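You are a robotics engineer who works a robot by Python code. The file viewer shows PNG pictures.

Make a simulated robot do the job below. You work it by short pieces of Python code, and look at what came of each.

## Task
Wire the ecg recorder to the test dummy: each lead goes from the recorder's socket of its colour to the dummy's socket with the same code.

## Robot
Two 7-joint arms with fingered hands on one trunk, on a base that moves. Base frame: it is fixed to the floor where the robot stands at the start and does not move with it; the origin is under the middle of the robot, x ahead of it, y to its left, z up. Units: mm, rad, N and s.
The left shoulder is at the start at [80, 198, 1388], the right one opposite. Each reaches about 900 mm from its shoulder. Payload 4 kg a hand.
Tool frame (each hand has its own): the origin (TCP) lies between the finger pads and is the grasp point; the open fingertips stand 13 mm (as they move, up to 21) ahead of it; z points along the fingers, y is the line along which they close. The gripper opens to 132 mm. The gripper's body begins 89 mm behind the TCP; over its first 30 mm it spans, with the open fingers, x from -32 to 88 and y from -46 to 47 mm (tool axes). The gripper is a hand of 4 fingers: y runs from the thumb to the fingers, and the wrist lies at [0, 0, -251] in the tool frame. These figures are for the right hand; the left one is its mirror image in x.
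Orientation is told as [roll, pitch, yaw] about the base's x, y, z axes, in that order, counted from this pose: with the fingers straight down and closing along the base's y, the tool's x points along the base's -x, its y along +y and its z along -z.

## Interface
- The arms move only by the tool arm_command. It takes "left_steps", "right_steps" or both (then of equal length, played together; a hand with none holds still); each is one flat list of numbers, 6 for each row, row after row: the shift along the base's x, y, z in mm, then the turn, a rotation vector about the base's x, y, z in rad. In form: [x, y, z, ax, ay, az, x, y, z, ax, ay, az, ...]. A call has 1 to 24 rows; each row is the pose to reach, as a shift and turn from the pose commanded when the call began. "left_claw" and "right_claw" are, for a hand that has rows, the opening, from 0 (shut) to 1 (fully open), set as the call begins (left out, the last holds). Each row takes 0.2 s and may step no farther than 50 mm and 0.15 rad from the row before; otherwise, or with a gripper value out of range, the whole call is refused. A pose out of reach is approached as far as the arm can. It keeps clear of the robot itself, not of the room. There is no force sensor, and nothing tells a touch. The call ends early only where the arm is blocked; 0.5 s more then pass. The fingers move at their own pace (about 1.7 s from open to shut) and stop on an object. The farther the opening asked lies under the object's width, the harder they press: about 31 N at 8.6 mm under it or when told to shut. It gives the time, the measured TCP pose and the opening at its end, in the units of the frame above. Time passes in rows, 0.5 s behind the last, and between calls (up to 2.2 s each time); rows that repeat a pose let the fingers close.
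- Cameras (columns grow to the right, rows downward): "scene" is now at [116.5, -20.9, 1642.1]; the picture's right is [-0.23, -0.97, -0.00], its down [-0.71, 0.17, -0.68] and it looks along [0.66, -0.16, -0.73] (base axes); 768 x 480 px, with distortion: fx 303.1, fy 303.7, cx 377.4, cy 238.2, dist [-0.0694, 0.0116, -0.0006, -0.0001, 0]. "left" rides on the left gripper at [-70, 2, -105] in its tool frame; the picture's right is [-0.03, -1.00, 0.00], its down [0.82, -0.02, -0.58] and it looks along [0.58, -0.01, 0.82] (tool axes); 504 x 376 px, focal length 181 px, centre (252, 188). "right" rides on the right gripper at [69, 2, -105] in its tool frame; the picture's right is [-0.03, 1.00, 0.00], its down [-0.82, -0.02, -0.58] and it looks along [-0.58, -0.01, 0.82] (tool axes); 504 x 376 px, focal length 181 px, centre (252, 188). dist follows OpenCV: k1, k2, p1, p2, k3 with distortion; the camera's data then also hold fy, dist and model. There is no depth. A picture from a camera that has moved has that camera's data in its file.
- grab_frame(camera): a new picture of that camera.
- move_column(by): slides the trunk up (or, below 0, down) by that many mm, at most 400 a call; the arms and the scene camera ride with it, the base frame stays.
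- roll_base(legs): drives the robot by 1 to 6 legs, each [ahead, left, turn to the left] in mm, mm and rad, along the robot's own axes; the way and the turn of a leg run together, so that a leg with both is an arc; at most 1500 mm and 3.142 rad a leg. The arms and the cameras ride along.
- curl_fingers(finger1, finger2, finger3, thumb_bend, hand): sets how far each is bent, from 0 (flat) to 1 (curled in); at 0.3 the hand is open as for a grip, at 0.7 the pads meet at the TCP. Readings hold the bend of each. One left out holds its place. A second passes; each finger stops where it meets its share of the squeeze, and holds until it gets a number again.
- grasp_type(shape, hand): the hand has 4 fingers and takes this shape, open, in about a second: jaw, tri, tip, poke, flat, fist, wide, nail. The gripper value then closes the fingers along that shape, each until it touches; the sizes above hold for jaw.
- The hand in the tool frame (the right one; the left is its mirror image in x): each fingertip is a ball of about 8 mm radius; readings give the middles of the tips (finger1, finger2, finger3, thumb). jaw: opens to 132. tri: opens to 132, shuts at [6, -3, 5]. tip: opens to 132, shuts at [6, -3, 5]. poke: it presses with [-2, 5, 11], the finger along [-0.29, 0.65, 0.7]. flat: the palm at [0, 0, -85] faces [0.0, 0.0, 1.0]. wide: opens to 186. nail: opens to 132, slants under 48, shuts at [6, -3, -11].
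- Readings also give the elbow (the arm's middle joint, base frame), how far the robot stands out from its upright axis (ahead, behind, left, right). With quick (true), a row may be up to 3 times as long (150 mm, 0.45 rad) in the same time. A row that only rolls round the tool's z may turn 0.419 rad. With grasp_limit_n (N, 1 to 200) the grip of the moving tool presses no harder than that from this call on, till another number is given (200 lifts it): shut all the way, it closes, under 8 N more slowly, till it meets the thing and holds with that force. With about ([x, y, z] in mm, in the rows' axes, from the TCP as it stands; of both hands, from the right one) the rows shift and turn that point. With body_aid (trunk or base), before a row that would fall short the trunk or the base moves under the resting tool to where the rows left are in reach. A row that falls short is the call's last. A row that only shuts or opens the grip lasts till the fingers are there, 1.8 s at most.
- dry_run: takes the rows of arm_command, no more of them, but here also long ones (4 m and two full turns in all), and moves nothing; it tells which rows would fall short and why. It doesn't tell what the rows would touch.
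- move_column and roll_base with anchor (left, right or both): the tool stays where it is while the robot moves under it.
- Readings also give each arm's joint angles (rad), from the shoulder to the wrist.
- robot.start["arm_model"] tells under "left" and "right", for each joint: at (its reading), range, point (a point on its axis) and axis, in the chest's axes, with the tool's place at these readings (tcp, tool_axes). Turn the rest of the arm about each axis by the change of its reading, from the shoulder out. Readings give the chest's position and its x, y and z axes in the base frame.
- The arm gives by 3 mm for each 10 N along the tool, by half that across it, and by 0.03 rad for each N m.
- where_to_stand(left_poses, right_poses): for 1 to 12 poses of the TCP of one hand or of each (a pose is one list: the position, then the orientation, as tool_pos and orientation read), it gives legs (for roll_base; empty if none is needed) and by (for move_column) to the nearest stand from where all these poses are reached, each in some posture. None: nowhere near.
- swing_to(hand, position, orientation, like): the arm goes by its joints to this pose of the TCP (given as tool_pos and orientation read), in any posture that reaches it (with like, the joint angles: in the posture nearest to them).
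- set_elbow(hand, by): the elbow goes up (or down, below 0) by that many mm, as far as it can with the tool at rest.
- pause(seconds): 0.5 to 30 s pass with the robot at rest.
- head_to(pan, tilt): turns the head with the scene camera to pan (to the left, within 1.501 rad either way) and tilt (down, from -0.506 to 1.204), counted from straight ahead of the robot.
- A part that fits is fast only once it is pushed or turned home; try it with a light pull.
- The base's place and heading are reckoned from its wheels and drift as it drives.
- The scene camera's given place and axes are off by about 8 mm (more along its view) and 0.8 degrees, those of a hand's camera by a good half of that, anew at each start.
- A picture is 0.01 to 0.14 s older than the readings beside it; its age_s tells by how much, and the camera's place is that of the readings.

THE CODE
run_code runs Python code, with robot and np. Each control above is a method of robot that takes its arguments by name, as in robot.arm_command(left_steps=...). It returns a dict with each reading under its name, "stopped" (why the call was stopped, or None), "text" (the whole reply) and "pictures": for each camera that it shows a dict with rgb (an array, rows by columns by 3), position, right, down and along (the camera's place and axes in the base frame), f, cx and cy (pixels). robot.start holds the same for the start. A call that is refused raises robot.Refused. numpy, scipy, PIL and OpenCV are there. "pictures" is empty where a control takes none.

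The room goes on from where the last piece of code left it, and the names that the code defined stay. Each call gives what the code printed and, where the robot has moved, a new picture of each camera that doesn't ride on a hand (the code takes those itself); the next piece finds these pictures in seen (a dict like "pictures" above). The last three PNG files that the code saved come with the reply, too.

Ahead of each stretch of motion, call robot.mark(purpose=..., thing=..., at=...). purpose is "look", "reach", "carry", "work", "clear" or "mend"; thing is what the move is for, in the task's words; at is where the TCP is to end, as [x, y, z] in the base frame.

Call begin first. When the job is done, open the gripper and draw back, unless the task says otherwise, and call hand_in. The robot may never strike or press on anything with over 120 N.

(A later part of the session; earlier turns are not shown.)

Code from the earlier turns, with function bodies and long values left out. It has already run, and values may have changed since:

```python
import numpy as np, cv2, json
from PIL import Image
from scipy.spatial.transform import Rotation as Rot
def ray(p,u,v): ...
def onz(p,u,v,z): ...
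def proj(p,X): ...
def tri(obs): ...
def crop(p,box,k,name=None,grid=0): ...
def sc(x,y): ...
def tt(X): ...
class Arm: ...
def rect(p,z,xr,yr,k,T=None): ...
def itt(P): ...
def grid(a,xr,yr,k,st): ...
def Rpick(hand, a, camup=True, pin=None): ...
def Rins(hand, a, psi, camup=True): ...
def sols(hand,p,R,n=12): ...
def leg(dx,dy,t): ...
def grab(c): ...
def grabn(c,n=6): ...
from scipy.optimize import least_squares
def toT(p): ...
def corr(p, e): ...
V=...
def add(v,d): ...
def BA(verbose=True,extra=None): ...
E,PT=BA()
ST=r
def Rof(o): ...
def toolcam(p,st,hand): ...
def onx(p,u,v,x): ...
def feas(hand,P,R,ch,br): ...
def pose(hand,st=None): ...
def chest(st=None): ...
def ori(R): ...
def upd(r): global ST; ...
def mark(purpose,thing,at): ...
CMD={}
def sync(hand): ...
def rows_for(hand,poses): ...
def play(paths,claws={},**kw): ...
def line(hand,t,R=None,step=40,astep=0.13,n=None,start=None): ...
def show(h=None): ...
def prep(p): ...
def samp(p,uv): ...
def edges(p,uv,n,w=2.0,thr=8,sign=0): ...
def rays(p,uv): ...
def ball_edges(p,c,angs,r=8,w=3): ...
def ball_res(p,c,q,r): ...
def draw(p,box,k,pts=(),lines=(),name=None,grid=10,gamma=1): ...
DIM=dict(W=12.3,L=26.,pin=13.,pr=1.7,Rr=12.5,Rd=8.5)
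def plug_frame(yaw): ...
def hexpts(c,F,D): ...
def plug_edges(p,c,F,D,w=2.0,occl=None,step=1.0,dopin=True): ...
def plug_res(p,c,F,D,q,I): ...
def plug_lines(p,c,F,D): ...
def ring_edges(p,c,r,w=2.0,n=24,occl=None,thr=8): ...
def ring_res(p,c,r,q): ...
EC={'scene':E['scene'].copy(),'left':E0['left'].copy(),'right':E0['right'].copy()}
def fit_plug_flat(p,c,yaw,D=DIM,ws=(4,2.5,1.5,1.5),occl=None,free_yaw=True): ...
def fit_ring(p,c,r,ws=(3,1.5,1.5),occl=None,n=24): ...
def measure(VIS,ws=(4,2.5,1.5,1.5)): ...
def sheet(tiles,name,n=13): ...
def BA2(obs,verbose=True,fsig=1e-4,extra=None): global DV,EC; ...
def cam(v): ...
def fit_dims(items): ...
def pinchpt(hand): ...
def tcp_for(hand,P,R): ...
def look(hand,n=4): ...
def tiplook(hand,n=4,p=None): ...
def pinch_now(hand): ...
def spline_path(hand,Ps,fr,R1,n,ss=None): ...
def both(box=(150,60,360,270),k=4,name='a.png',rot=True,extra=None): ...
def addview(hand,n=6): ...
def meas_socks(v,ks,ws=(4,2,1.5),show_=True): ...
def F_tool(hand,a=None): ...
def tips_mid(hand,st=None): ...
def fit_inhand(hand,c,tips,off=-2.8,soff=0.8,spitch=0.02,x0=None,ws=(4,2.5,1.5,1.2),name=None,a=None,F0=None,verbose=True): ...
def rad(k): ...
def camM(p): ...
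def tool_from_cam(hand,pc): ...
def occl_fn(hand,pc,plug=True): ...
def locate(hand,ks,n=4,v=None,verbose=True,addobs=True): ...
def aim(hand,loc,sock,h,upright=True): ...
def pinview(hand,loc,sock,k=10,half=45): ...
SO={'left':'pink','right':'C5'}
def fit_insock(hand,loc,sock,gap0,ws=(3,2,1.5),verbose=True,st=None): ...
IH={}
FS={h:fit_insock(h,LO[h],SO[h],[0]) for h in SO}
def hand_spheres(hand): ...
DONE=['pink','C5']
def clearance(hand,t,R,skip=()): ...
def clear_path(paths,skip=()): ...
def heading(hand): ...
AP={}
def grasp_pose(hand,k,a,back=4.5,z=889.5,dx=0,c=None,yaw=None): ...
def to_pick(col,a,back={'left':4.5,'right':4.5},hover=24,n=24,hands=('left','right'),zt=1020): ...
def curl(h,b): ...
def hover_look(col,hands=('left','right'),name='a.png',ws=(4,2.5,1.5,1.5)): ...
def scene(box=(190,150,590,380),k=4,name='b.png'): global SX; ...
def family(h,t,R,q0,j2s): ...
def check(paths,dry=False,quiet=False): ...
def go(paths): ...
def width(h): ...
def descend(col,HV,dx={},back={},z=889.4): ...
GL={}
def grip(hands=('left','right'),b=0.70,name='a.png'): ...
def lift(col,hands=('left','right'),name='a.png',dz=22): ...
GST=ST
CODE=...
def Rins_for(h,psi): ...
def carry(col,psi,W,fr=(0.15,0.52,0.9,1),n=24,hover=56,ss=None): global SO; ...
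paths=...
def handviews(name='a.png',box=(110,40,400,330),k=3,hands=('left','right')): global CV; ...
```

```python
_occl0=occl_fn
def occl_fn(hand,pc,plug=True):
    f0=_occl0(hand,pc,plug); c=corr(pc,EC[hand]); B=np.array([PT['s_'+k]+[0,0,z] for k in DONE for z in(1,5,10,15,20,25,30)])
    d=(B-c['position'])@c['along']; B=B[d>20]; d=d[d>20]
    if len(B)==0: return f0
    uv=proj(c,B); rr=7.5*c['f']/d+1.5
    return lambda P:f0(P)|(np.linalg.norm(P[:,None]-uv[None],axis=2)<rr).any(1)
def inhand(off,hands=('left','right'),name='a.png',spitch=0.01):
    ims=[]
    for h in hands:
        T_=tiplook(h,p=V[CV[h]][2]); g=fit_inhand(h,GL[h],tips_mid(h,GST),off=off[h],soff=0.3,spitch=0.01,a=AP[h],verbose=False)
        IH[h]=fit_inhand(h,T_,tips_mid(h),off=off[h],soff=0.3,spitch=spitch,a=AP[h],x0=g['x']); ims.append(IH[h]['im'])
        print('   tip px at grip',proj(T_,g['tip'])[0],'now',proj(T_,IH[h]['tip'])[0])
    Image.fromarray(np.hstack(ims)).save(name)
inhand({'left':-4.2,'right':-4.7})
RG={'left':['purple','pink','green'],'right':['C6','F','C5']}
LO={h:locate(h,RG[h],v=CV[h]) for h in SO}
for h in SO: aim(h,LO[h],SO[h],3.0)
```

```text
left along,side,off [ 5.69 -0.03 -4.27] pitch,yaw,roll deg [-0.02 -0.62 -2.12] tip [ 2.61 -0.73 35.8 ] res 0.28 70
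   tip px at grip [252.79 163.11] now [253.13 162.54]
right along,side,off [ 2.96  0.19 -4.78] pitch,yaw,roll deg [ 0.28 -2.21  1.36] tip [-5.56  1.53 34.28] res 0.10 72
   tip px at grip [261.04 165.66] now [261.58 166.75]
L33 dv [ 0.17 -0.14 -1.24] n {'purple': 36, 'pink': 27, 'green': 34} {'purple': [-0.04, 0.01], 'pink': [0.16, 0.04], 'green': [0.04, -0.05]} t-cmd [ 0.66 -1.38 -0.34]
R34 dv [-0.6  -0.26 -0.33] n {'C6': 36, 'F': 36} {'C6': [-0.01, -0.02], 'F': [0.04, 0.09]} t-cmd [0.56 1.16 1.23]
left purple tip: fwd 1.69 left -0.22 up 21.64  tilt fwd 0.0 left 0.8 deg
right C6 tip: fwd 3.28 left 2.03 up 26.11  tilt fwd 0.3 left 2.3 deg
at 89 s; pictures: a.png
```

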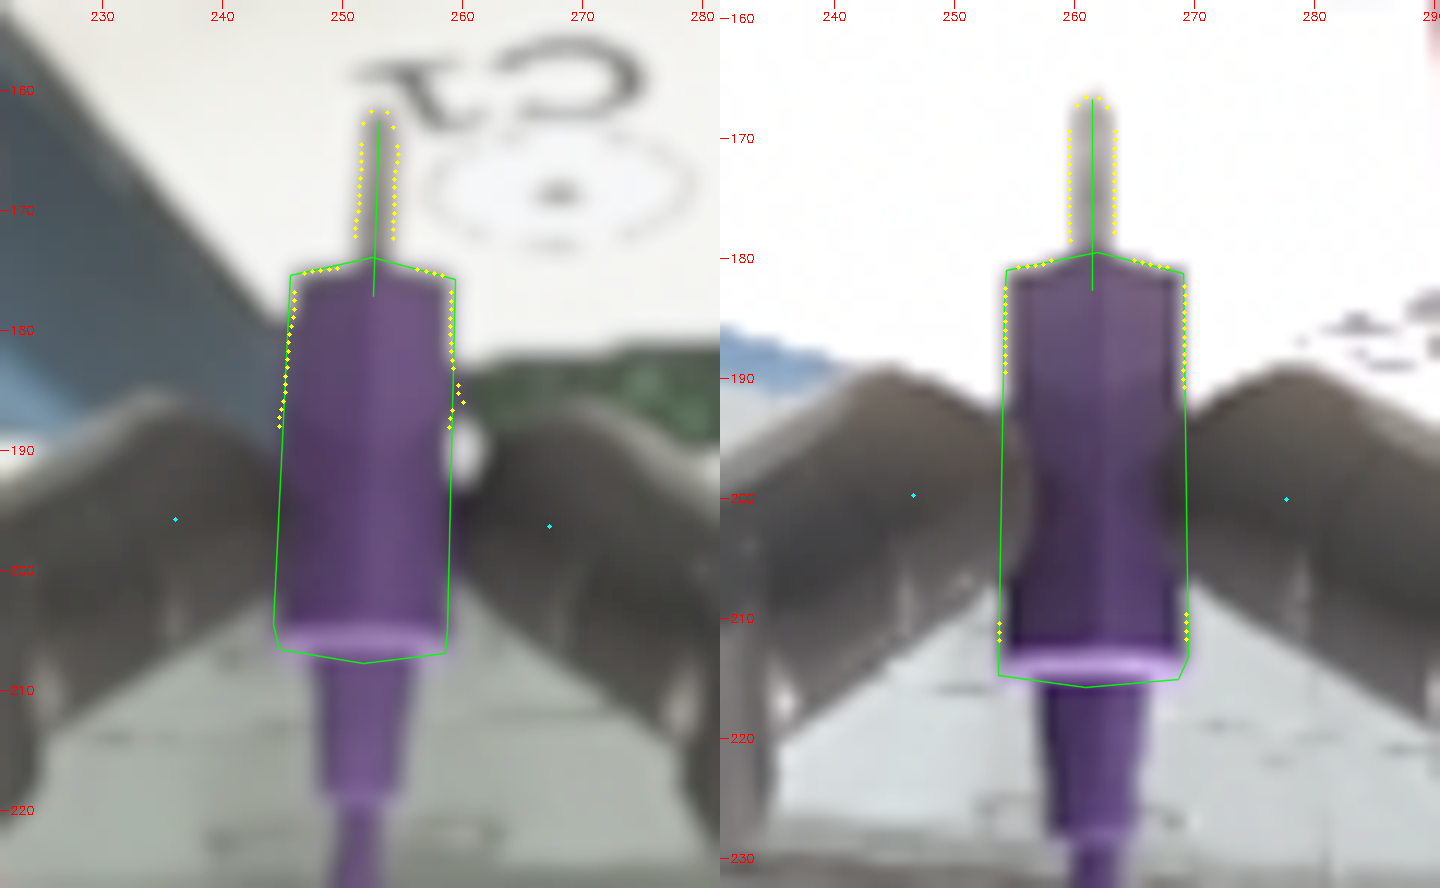

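```python
def relook(hands=('left','right'),verbose=False):
    for h in hands: LO[h]=locate(h,RG[h],verbose=verbose)
def approach(hands=('left','right'),hh=3.0,n=3):
    paths={h:line(h,*aim(h,LO[h],SO[h],hh),n=n) for h in hands}
    mark('carry','%s lead'%SO['left'],paths[hands[0]][-1][0]); go(paths); relook(hands,True)
    for h in hands: aim(h,LO[h],SO[h],3.0)
    Image.fromarray(np.hstack([pinview(h,LO[h],SO[h]) for h in hands])).save('a.png')
def enter(hands=('left','right'),depth=3.0,fwd={}):
    paths={}
    for h in hands:
        t,R=aim(h,LO[h],SO[h],1.5,upright=False); t=t+heading(h)*fwd.get(h,-0.4); a_=line(h,t,R,n=1); paths[h]=a_+line(h,t+[0,0,-1.5-depth],R,n=max(3,int(depth/1.8)),start=a_[-1])
    mark('work','plugs of the %s lead'%SO['left'],paths[hands[0]][-1][0]); go(paths); relook(hands)
    for h in hands: aim(h,LO[h],SO[h],3.0); print('   lag',LO[h]['t']-CMD[h][0],'width %.1f'%width(h))
    Image.fromarray(np.hstack([pinview(h,LO[h],SO[h]) for h in hands])).save('a.png')
approach()
```

```text
left purple tip: fwd 1.69 left -0.22 up 21.64  tilt fwd 0.0 left 0.8 deg
right C6 tip: fwd 3.28 left 2.03 up 26.11  tilt fwd 0.3 left 2.3 deg
L35 dv [ 0.35 -0.76 -0.35] n {'purple': 33, 'pink': 23, 'green': 34} {'purple': [-0.08, -0.0], 'green': [0.04, -0.09]} t-cmd [ 1.32 -1.12  0.22]
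R36 dv [-0.19  0.68 -0.38] n {'C6': 31, 'F': 36} {'C6': [-0.02, -0.01], 'F': [0.03, 0.01]} t-cmd [-0.72  1.38  1.14]
left purple tip: fwd 0.63 left 0.38 up 3.65  tilt fwd 0.2 left -0.1 deg
right C6 tip: fwd -0.92 left 0.93 up 2.89  tilt fwd -0.0 left -0.1 deg
at 90 s; pictures: scene, a.png
```

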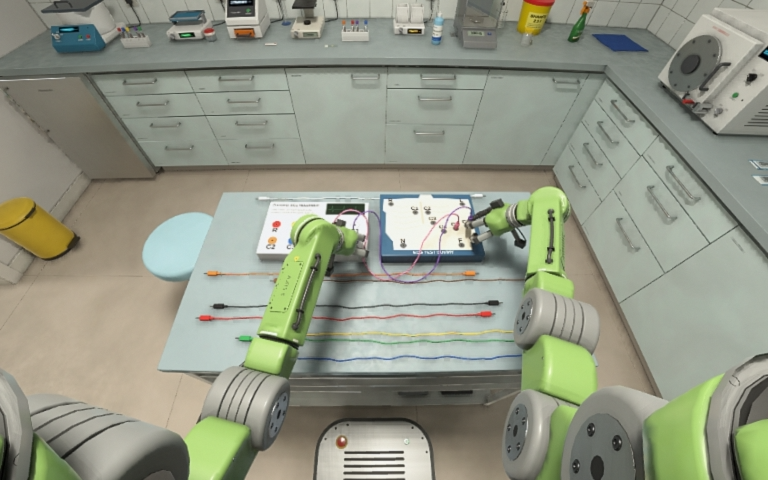

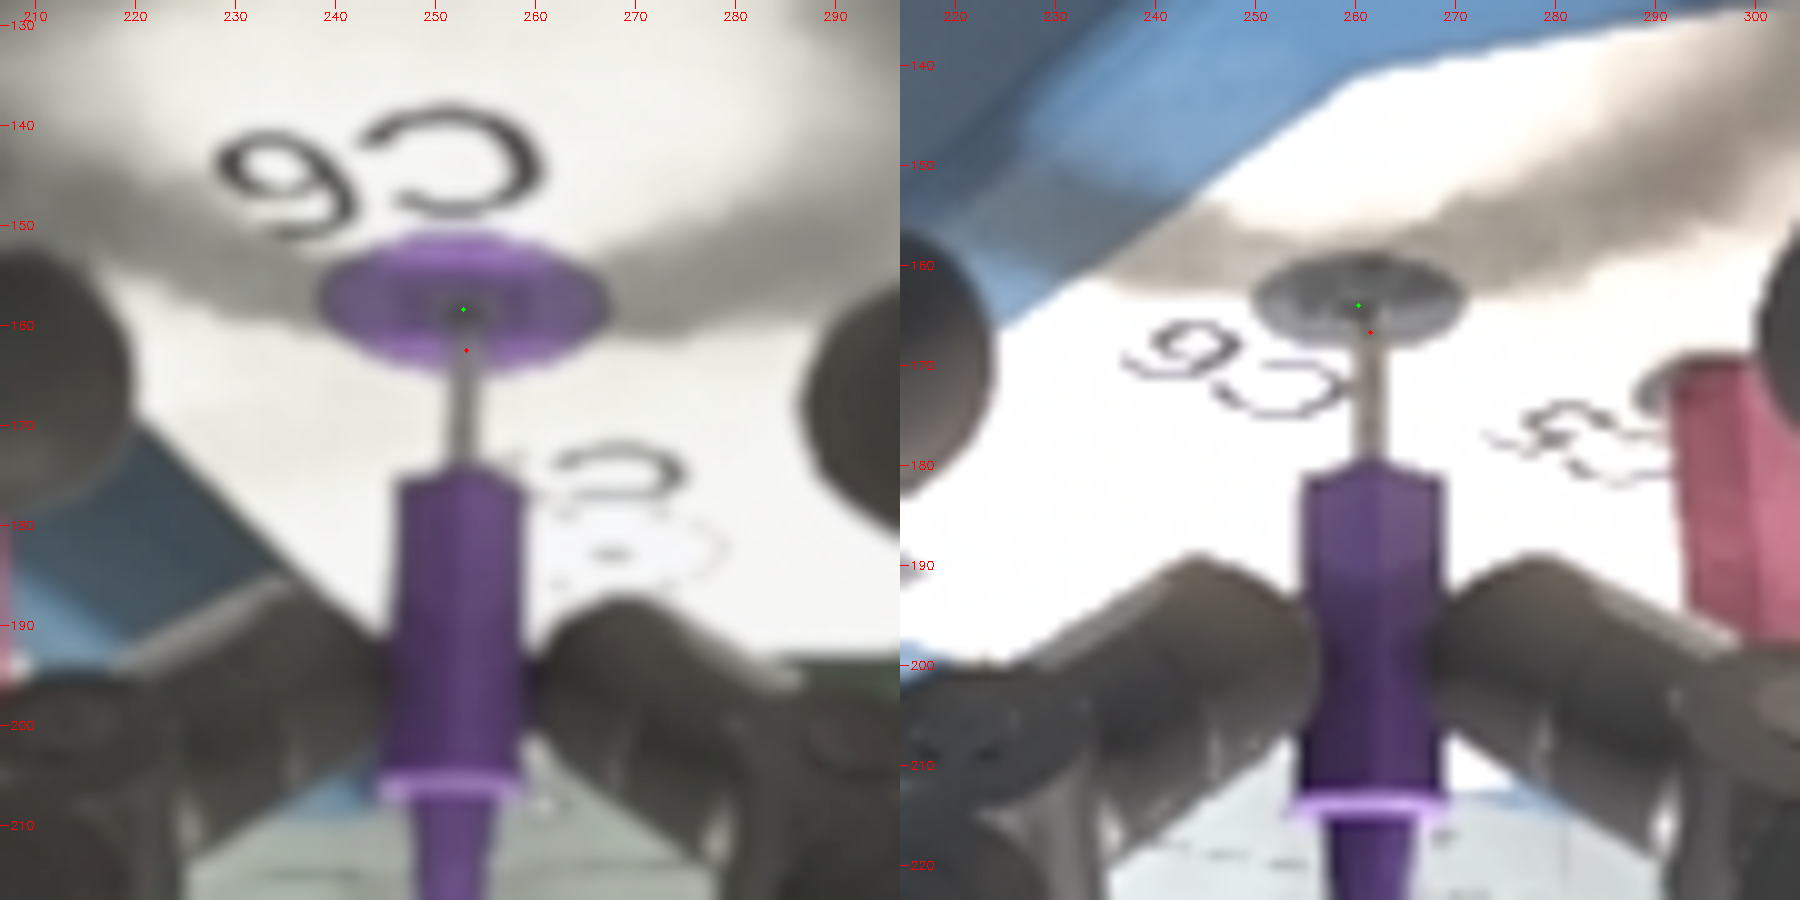

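```python
enter(depth=4.0)
```

```text
left purple tip: fwd 0.63 left 0.38 up 3.65  tilt fwd 0.2 left -0.1 deg
right C6 tip: fwd -0.92 left 0.93 up 2.89  tilt fwd -0.0 left -0.1 deg
left purple tip: fwd -0.55 left 0.90 up -3.48  tilt fwd 0.3 left -0.1 deg
   lag [ 1.46 -0.26  0.72] width 24.8
right C6 tip: fwd -0.47 left 0.22 up -2.81  tilt fwd -0.1 left -0.2 deg
   lag [-0.94  1.57  2.34] width 22.9
at 92 s; pictures: scene, a.png
```

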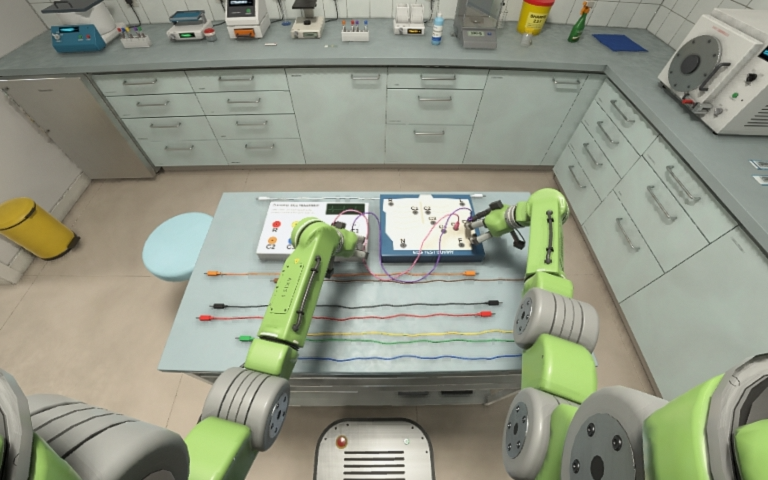

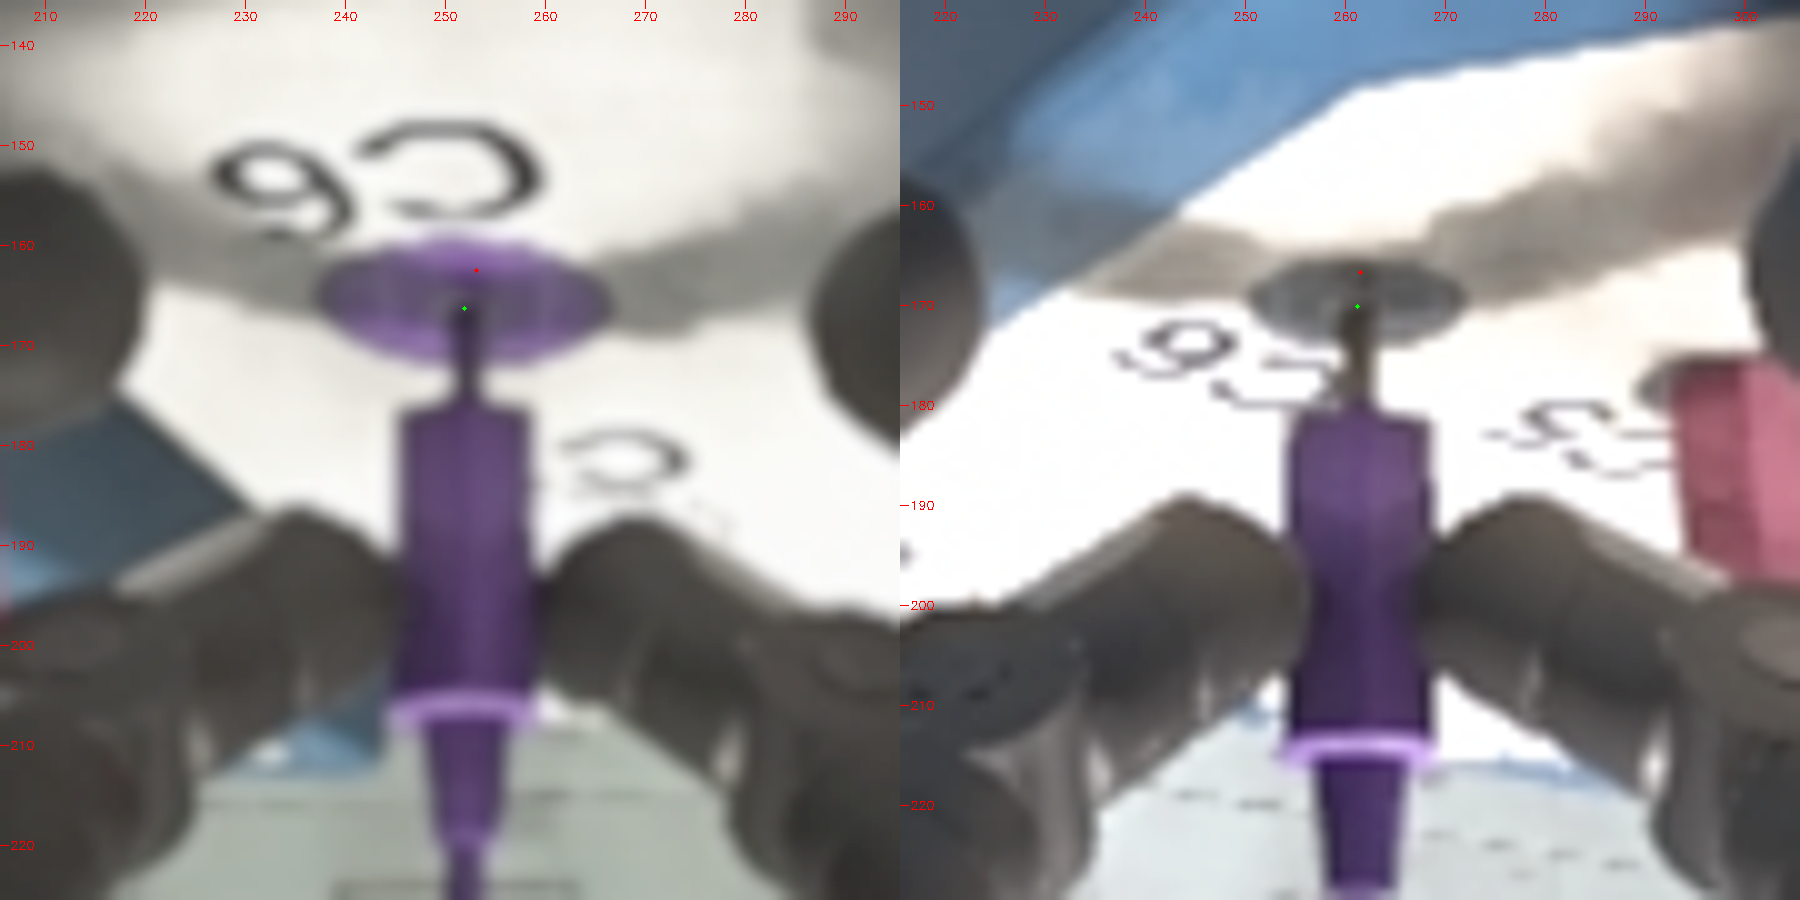

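```python
def deeper(d,hands=('left','right'),fwd=0.0):
    go({h:line(h,CMD[h][0]+[0,0,-d]+heading(h)*fwd,n=max(2,int(d/2))) for h in hands}); relook(hands)
    for h in hands: aim(h,LO[h],SO[h],3.0); print('   lag',LO[h]['t']-CMD[h][0],'width %.1f'%width(h))
def insock(g,hands=('left','right'),name='a.png'):
    for h in hands: FS[h]=fit_insock(h,LO[h],SO[h],g)
    Image.fromarray(np.hstack([FS[h]['im'] for h in hands])).save(name)
deeper(5.5,fwd=0.6); insock([6,8,10])
```

```text
left purple tip: fwd -0.25 left 0.79 up -8.39  tilt fwd 0.4 left -0.1 deg
   lag [ 1.07 -0.23  1.25] width 23.3
right C6 tip: fwd 0.20 left 0.25 up -8.19  tilt fwd 0.1 left -0.1 deg
   lag [-0.92  1.53  2.37] width 21.9
left purple gap 6.73 pitch,yaw,roll [-0.07  2.3  10.59] side 0.30 | pinch fwd -4.1 left 1.3 up 23.5 width 23.3
right C6 gap 6.23 pitch,yaw,roll [-0.28  0.43 -2.64] side 0.01 | pinch fwd -4.5 left -0.1 up 21.2 width 21.9
at 93 s; pictures: scene, a.png
```

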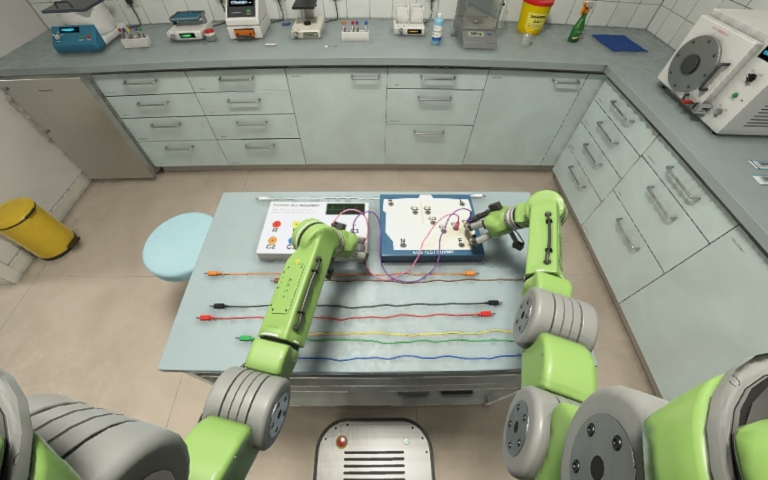

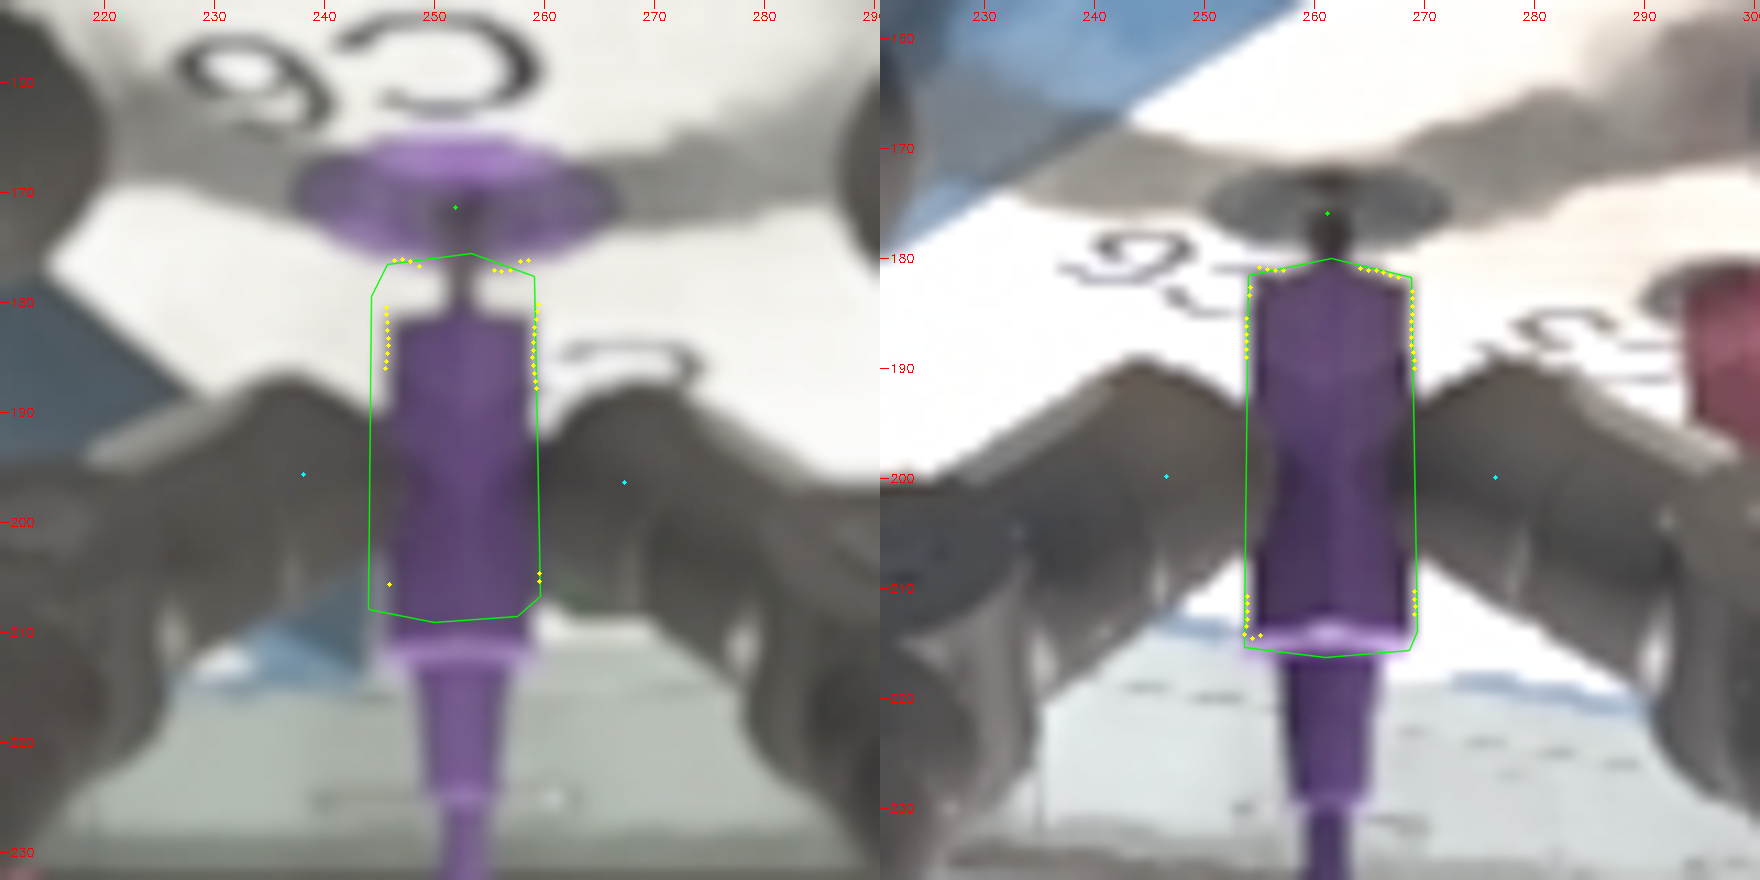

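```python
c=LO['right']['cam']; uv=proj(c,PT['s_purple']+[0,0,20])[0]; print(uv)
a=crop(c,(330,120,504,260),6)[::-1,::-1]; Image.fromarray(a).save('a.png')
ims=[]
for v in [k for k in V if k[0]=='L'][-4:]:
    ims.append(draw(V[v][2],(232,152,272,232),12,gamma=0.6))
Image.fromarray(np.hstack(ims)).save('b.png'); print(list(V)[-8:]); show()
```

```text
[439.22 232.65]
['L33', 'R34', 'L35', 'R36', 'L37', 'R38', 'L39', 'R40']
left t [941.56 -42.94 943.2 ] err [ 1.26 -0.36 -0.22] [-1.05 -5.97  0.3 ] q [-0.204, -0.337, 1.134, 0.848, 0.44, -1.216, -1.395] 
   w 40.3 [0.62, 0.67, 0.66, 0.44] [[-17.9, 27.1, -11.5], [18.0, 10.7, 7.6], [17.9, -12.6, 7.6], [-17.6, -27.7, -11.0]]
right t [1000.47 -407.93  940.5 ] err [0.57 2.21 0.6 ] [ 2.09 -3.69 -2.12] q [0.38, 0.23, 0.881, 0.386, 0.96, -1.428, -2.384] 
   w 41.2 [0.62, 0.67, 0.67, 0.44] [[18.5, 27.8, -10.1], [-18.2, 11.2, 6.8], [-18.6, -10.7, 8.2], [17.8, -29.5, -10.8]]
at 93 s; pictures: a.png, b.png
```

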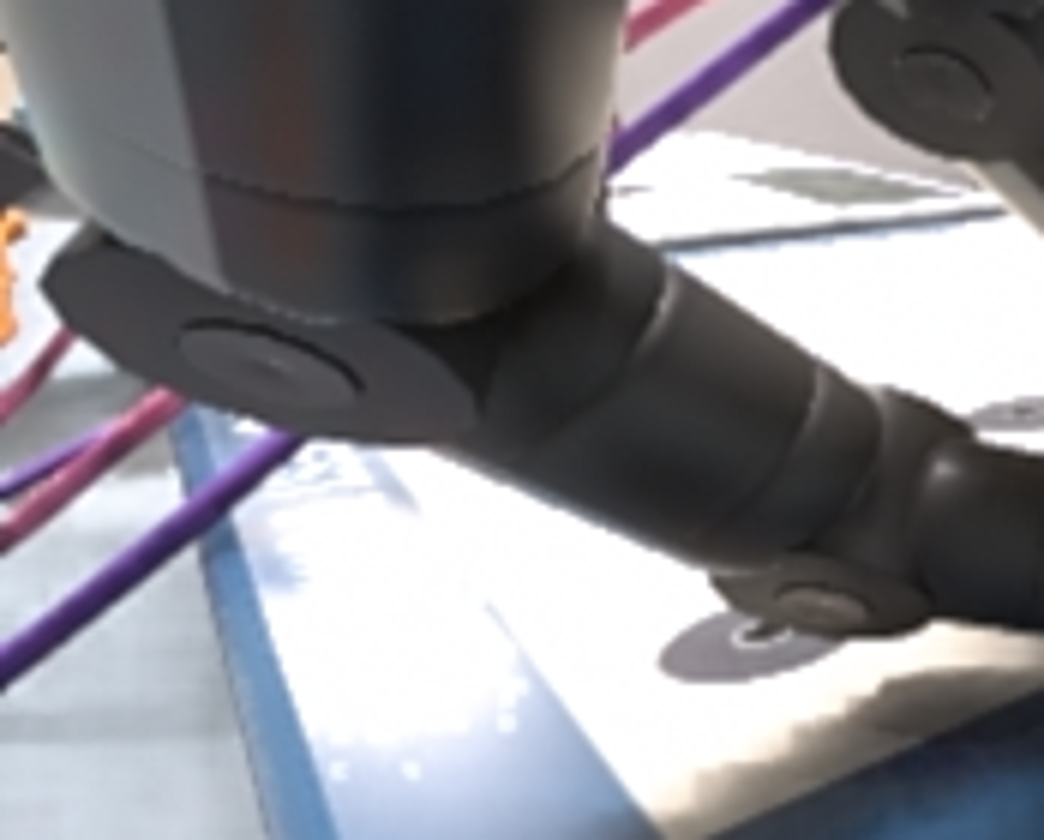

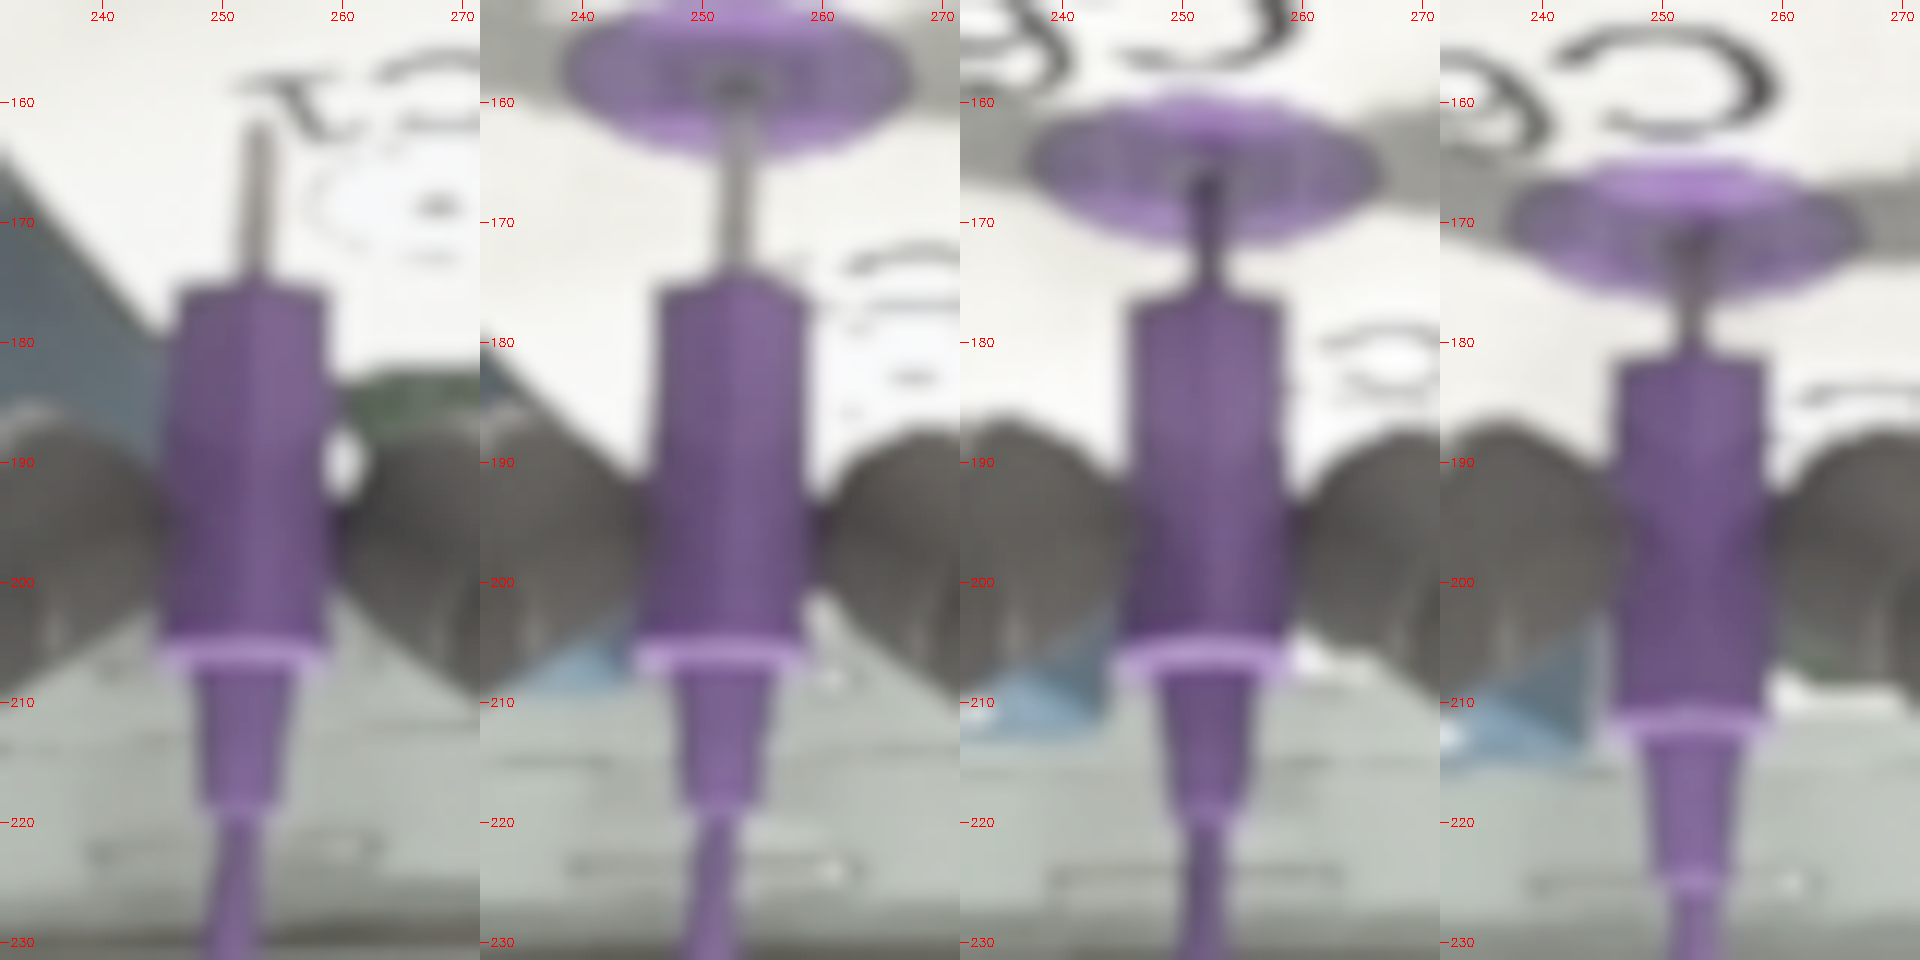

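```python
mark('mend','left plug of the purple lead',CMD['left'][0]+[0,0,-3])
curl('left',0.71); print(width('left'),tips_mid('left')); v1=addview('left')
deeper(3.0,hands=('left',))
ims=[draw(V[v][2],(227,158,277,238),12,gamma=0.6) for v in('L39',v1,LO['left']['v'])]
Image.fromarray(np.hstack(ims)).save('a.png')
```

```text
21.57174077352127 [[ 18.5   7.    4.3]
 [ 18.8 -14.3   7.7]]
left purple tip: fwd 0.24 left 0.65 up -10.18  tilt fwd 0.3 left -0.1 deg
   lag [ 1.55 -0.54  2.52] width 21.5
at 94 s; pictures: scene, a.png
```

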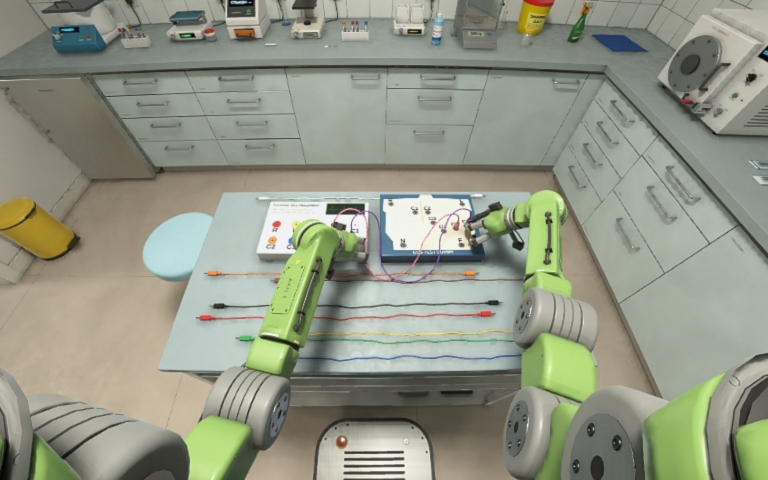

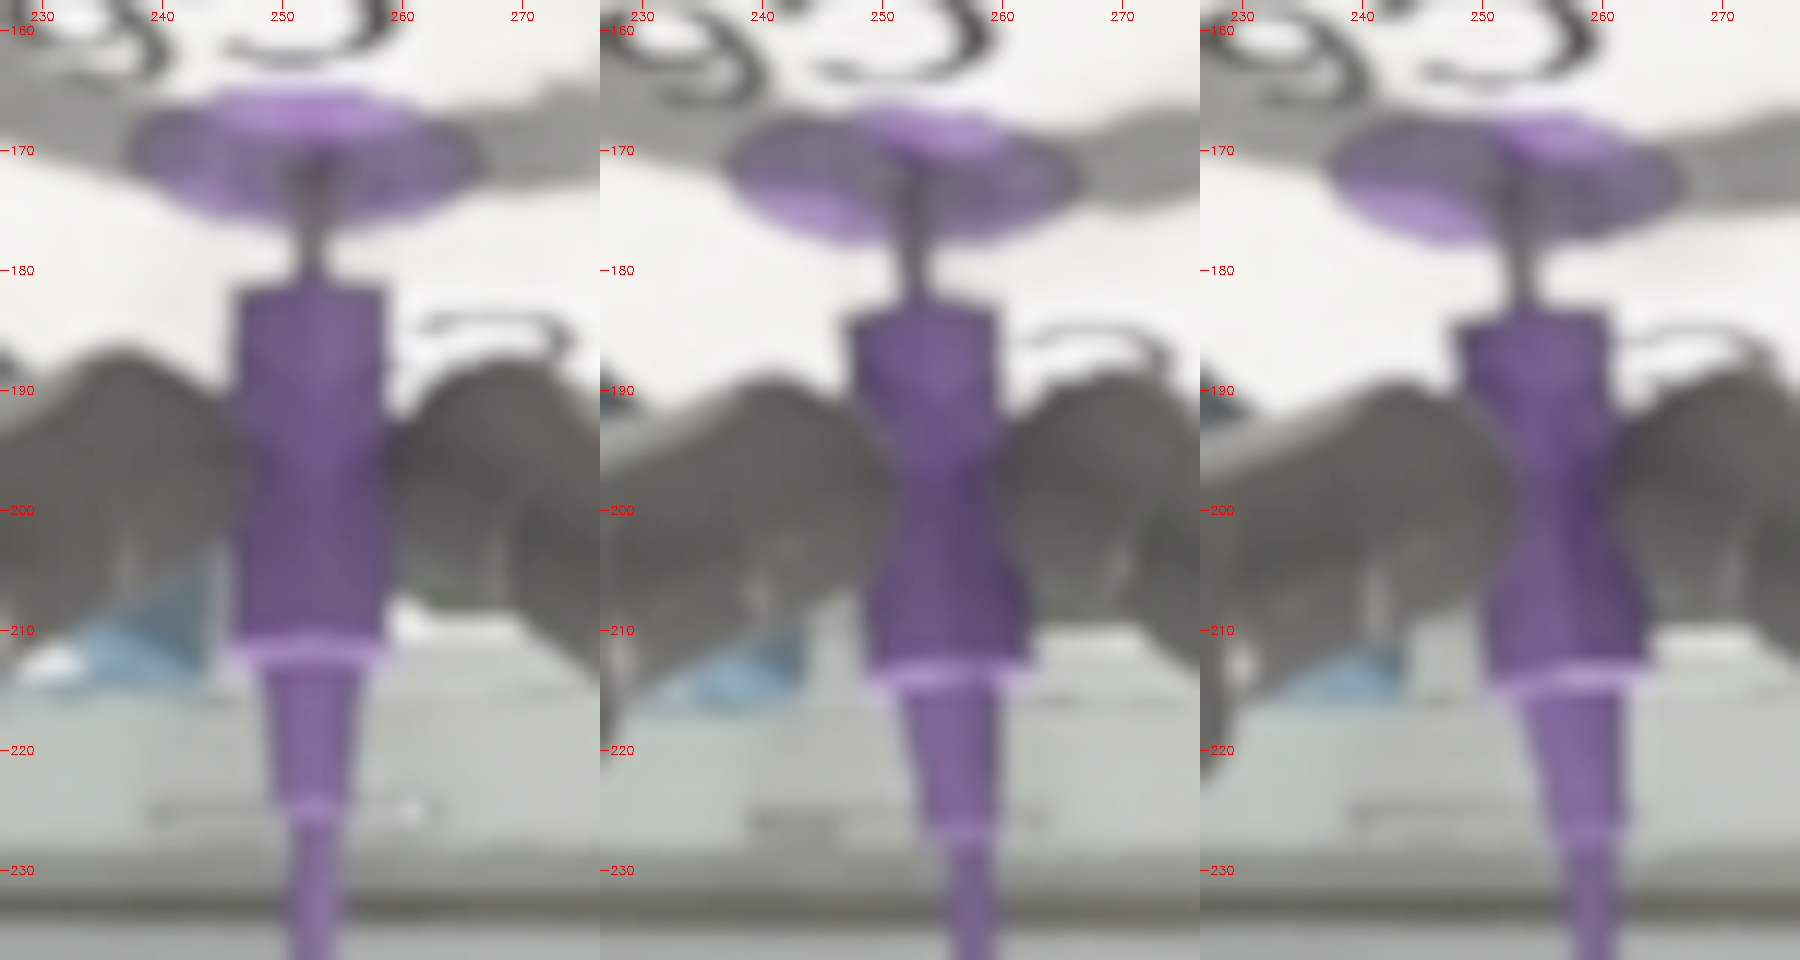

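```python
h='left'; fw=heading(h); sd=np.cross([0,0,1.],fw); S_=PT['s_purple']+[0,0,-2]
t,R=CMD[h]; dR=Rot.from_rotvec(fw*np.radians(3.5)).as_matrix()
print('top moves',(dR@np.array([0,0,24.]))@sd)
t2=S_+dR@(t-S_)-sd*1.4-fw*3.2
go({h:line(h,t2,dR@R,n=5)}); relook(('left',)); aim(h,LO[h],SO[h],3); print(LO[h]['t']-CMD[h][0],tips_mid(h))
ims=[draw(V[v][2],(227,158,277,238),12,gamma=0.6) for v in(list(V)[-2],LO['left']['v'])]
Image.fromarray(np.hstack(ims)).save('a.png')
```

```text
top moves -1.4651649488365648
left purple tip: fwd -4.37 left 0.14 up -12.19  tilt fwd 0.1 left 3.4 deg
[ 0.4  -0.25  0.64] [[18.7  7.5  4.7]
 [18.5 -6.7  3.9]]
at 96 s; pictures: scene, a.png
```

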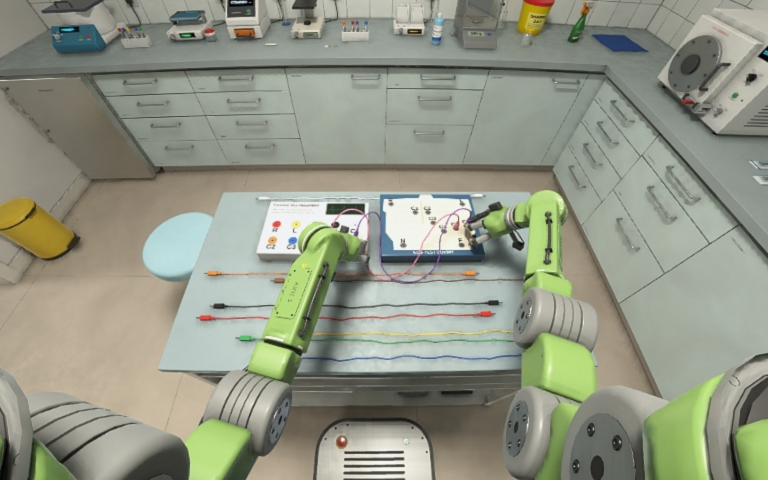

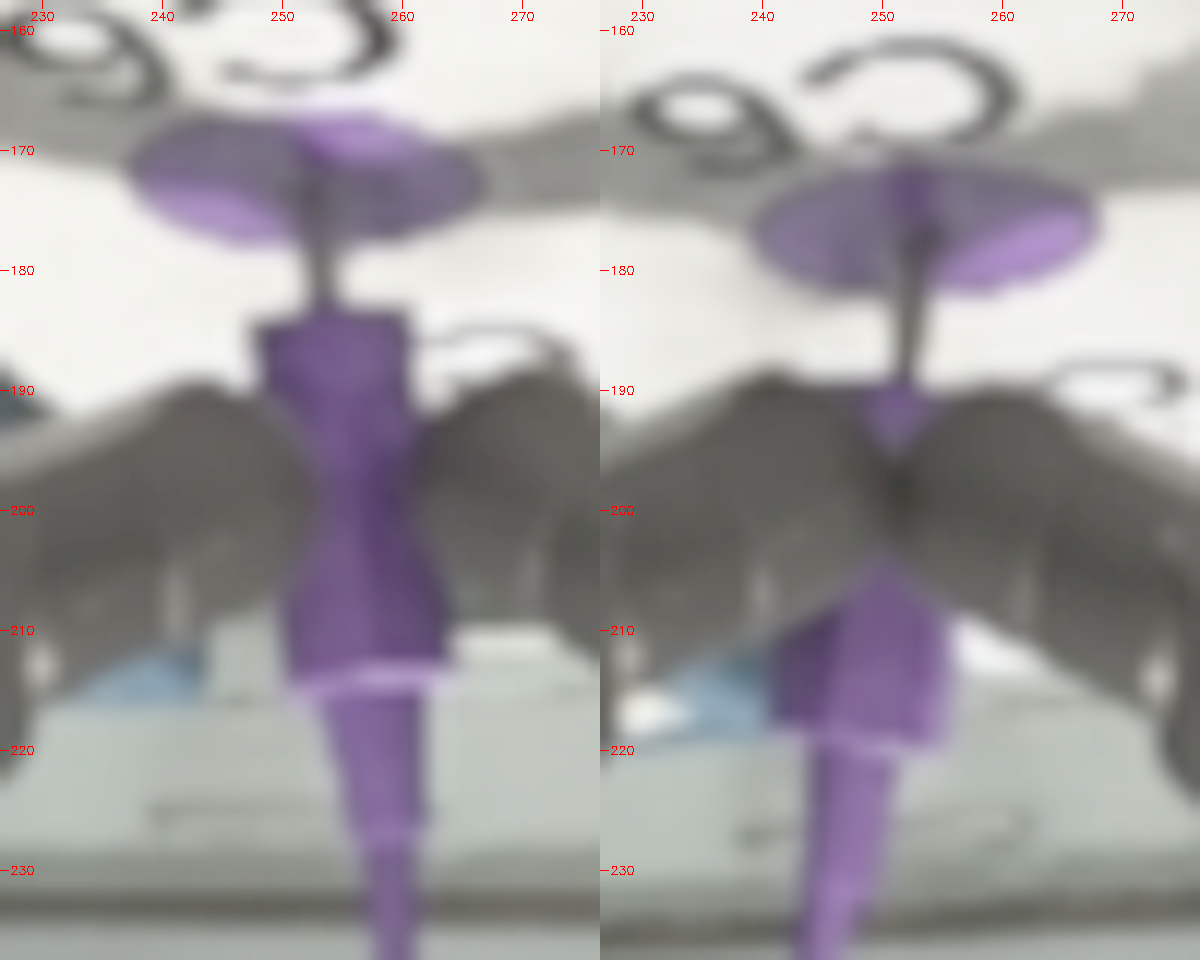

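```python
mark('mend','left plug of the purple lead',CMD['left'][0])
curl('left',0.63); IHs=dict(IH); IH.pop('left'); relook(('left',),True); print(tips_mid('left'))
def fit_lean(hand,sock,x0s,name='a.png'):
    loc=LO[hand]; c=loc['cam']; R=loc['R']; psi=np.arctan2(R[1,2],R[0,2]); fw=np.array([np.cos(psi),np.sin(psi),0]); e=np.array([0,0,-1.]); F0=np.stack([e,np.cross(-fw,e),-fw],1)
    tips=loc['t']+tips_mid(hand)@R.T; tu=proj(c,tips); occl=lambda P:np.linalg.norm(P[:,None]-tu[None],axis=2).min(1)<12; S_=PT['s_'+sock]
    def mk(x):
        F=F0@Rot.from_rotvec([0,x[1],x[2]]).as_matrix()@Rot.from_rotvec([x[3],0,0]).as_matrix(); return S_-[0,0,0.7]-F[:,0]*(x[0]+DIM['L']/2),F
    out=[];ims=[]
    for x in x0s:
        x=np.array(x,float)
        for w in(3,2,1.5):
            cc,F=mk(x); q,I=plug_edges(c,cc,F,DIM,w,occl,step=0.7,dopin=False); p0=x[1]
            s=least_squares(lambda y:np.r_[plug_res(c,*mk(y),DIM,q,I)/0.4,(y[1]-p0)/0.003,y[3]/0.5],x,loss='soft_l1',x_scale=[1,.05,.05,.05]); x=s.x
        cc,F=mk(x); print(x[0],np.degrees(x[1:]),'centre fwd %.1f left %.1f up %.1f'%((cc-S_)@fw,(cc-S_)@np.cross([0,0,1.],fw),(cc-S_)[2]),'cost %.1f n %d'%(s.cost,len(q)))
        uv=proj(c,S_)[0].astype(int); hp=proj(c,hexpts(cc,F,DIM))
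        ims.append(draw(c,(uv[0]-22,uv[1]-10,uv[0]+18,uv[1]+62),12,[(q,(255,255,0))],[(hp[[0,1,2,3,4,5,0]],(0,255,0)),(hp[[6,7,8,9,10,11,6]],(0,255,0)),(proj(c,[cc-F[:,0]*22.5,cc+F[:,0]*22]),(255,0,0))],gamma=0.6)); out.append((cc,F))
    Image.fromarray(np.hstack(ims)).save(name); return out
LN=fit_lean('left','purple',[[12,np.radians(p_),0.1,0.2] for p_ in(-20,-12,-5,5)])
crop(LO['left']['cam'],(215,160,290,250),12,'b.png',10);
```

```text
L44 dv [-0.12  0.55 -0.21] n {'purple': 35, 'green': 19} {'purple': [-0.04, 0.02]} t-cmd [ 0.94 -0.94  0.46]
[[ 17.6  18.8   5.1]
 [ 18.8 -20.7   5.6]]
10.619264676148576 [-19.98   0.87  11.07] centre fwd 7.9 left 0.3 up 21.0 cost 26.0 n 38
11.121450937461642 [-11.98   2.82  26.6 ] centre fwd 4.9 left 1.2 up 22.4 cost 24.1 n 35
12.297834154517718 [-4.95  2.58 19.01] centre fwd 2.1 left 1.1 up 24.0 cost 29.0 n 37
13.599779891685154 [ 5.05  4.06 23.58] centre fwd -2.3 left 1.8 up 25.2 cost 25.5 n 31
at 97 s; pictures: scene, a.png, b.png
```

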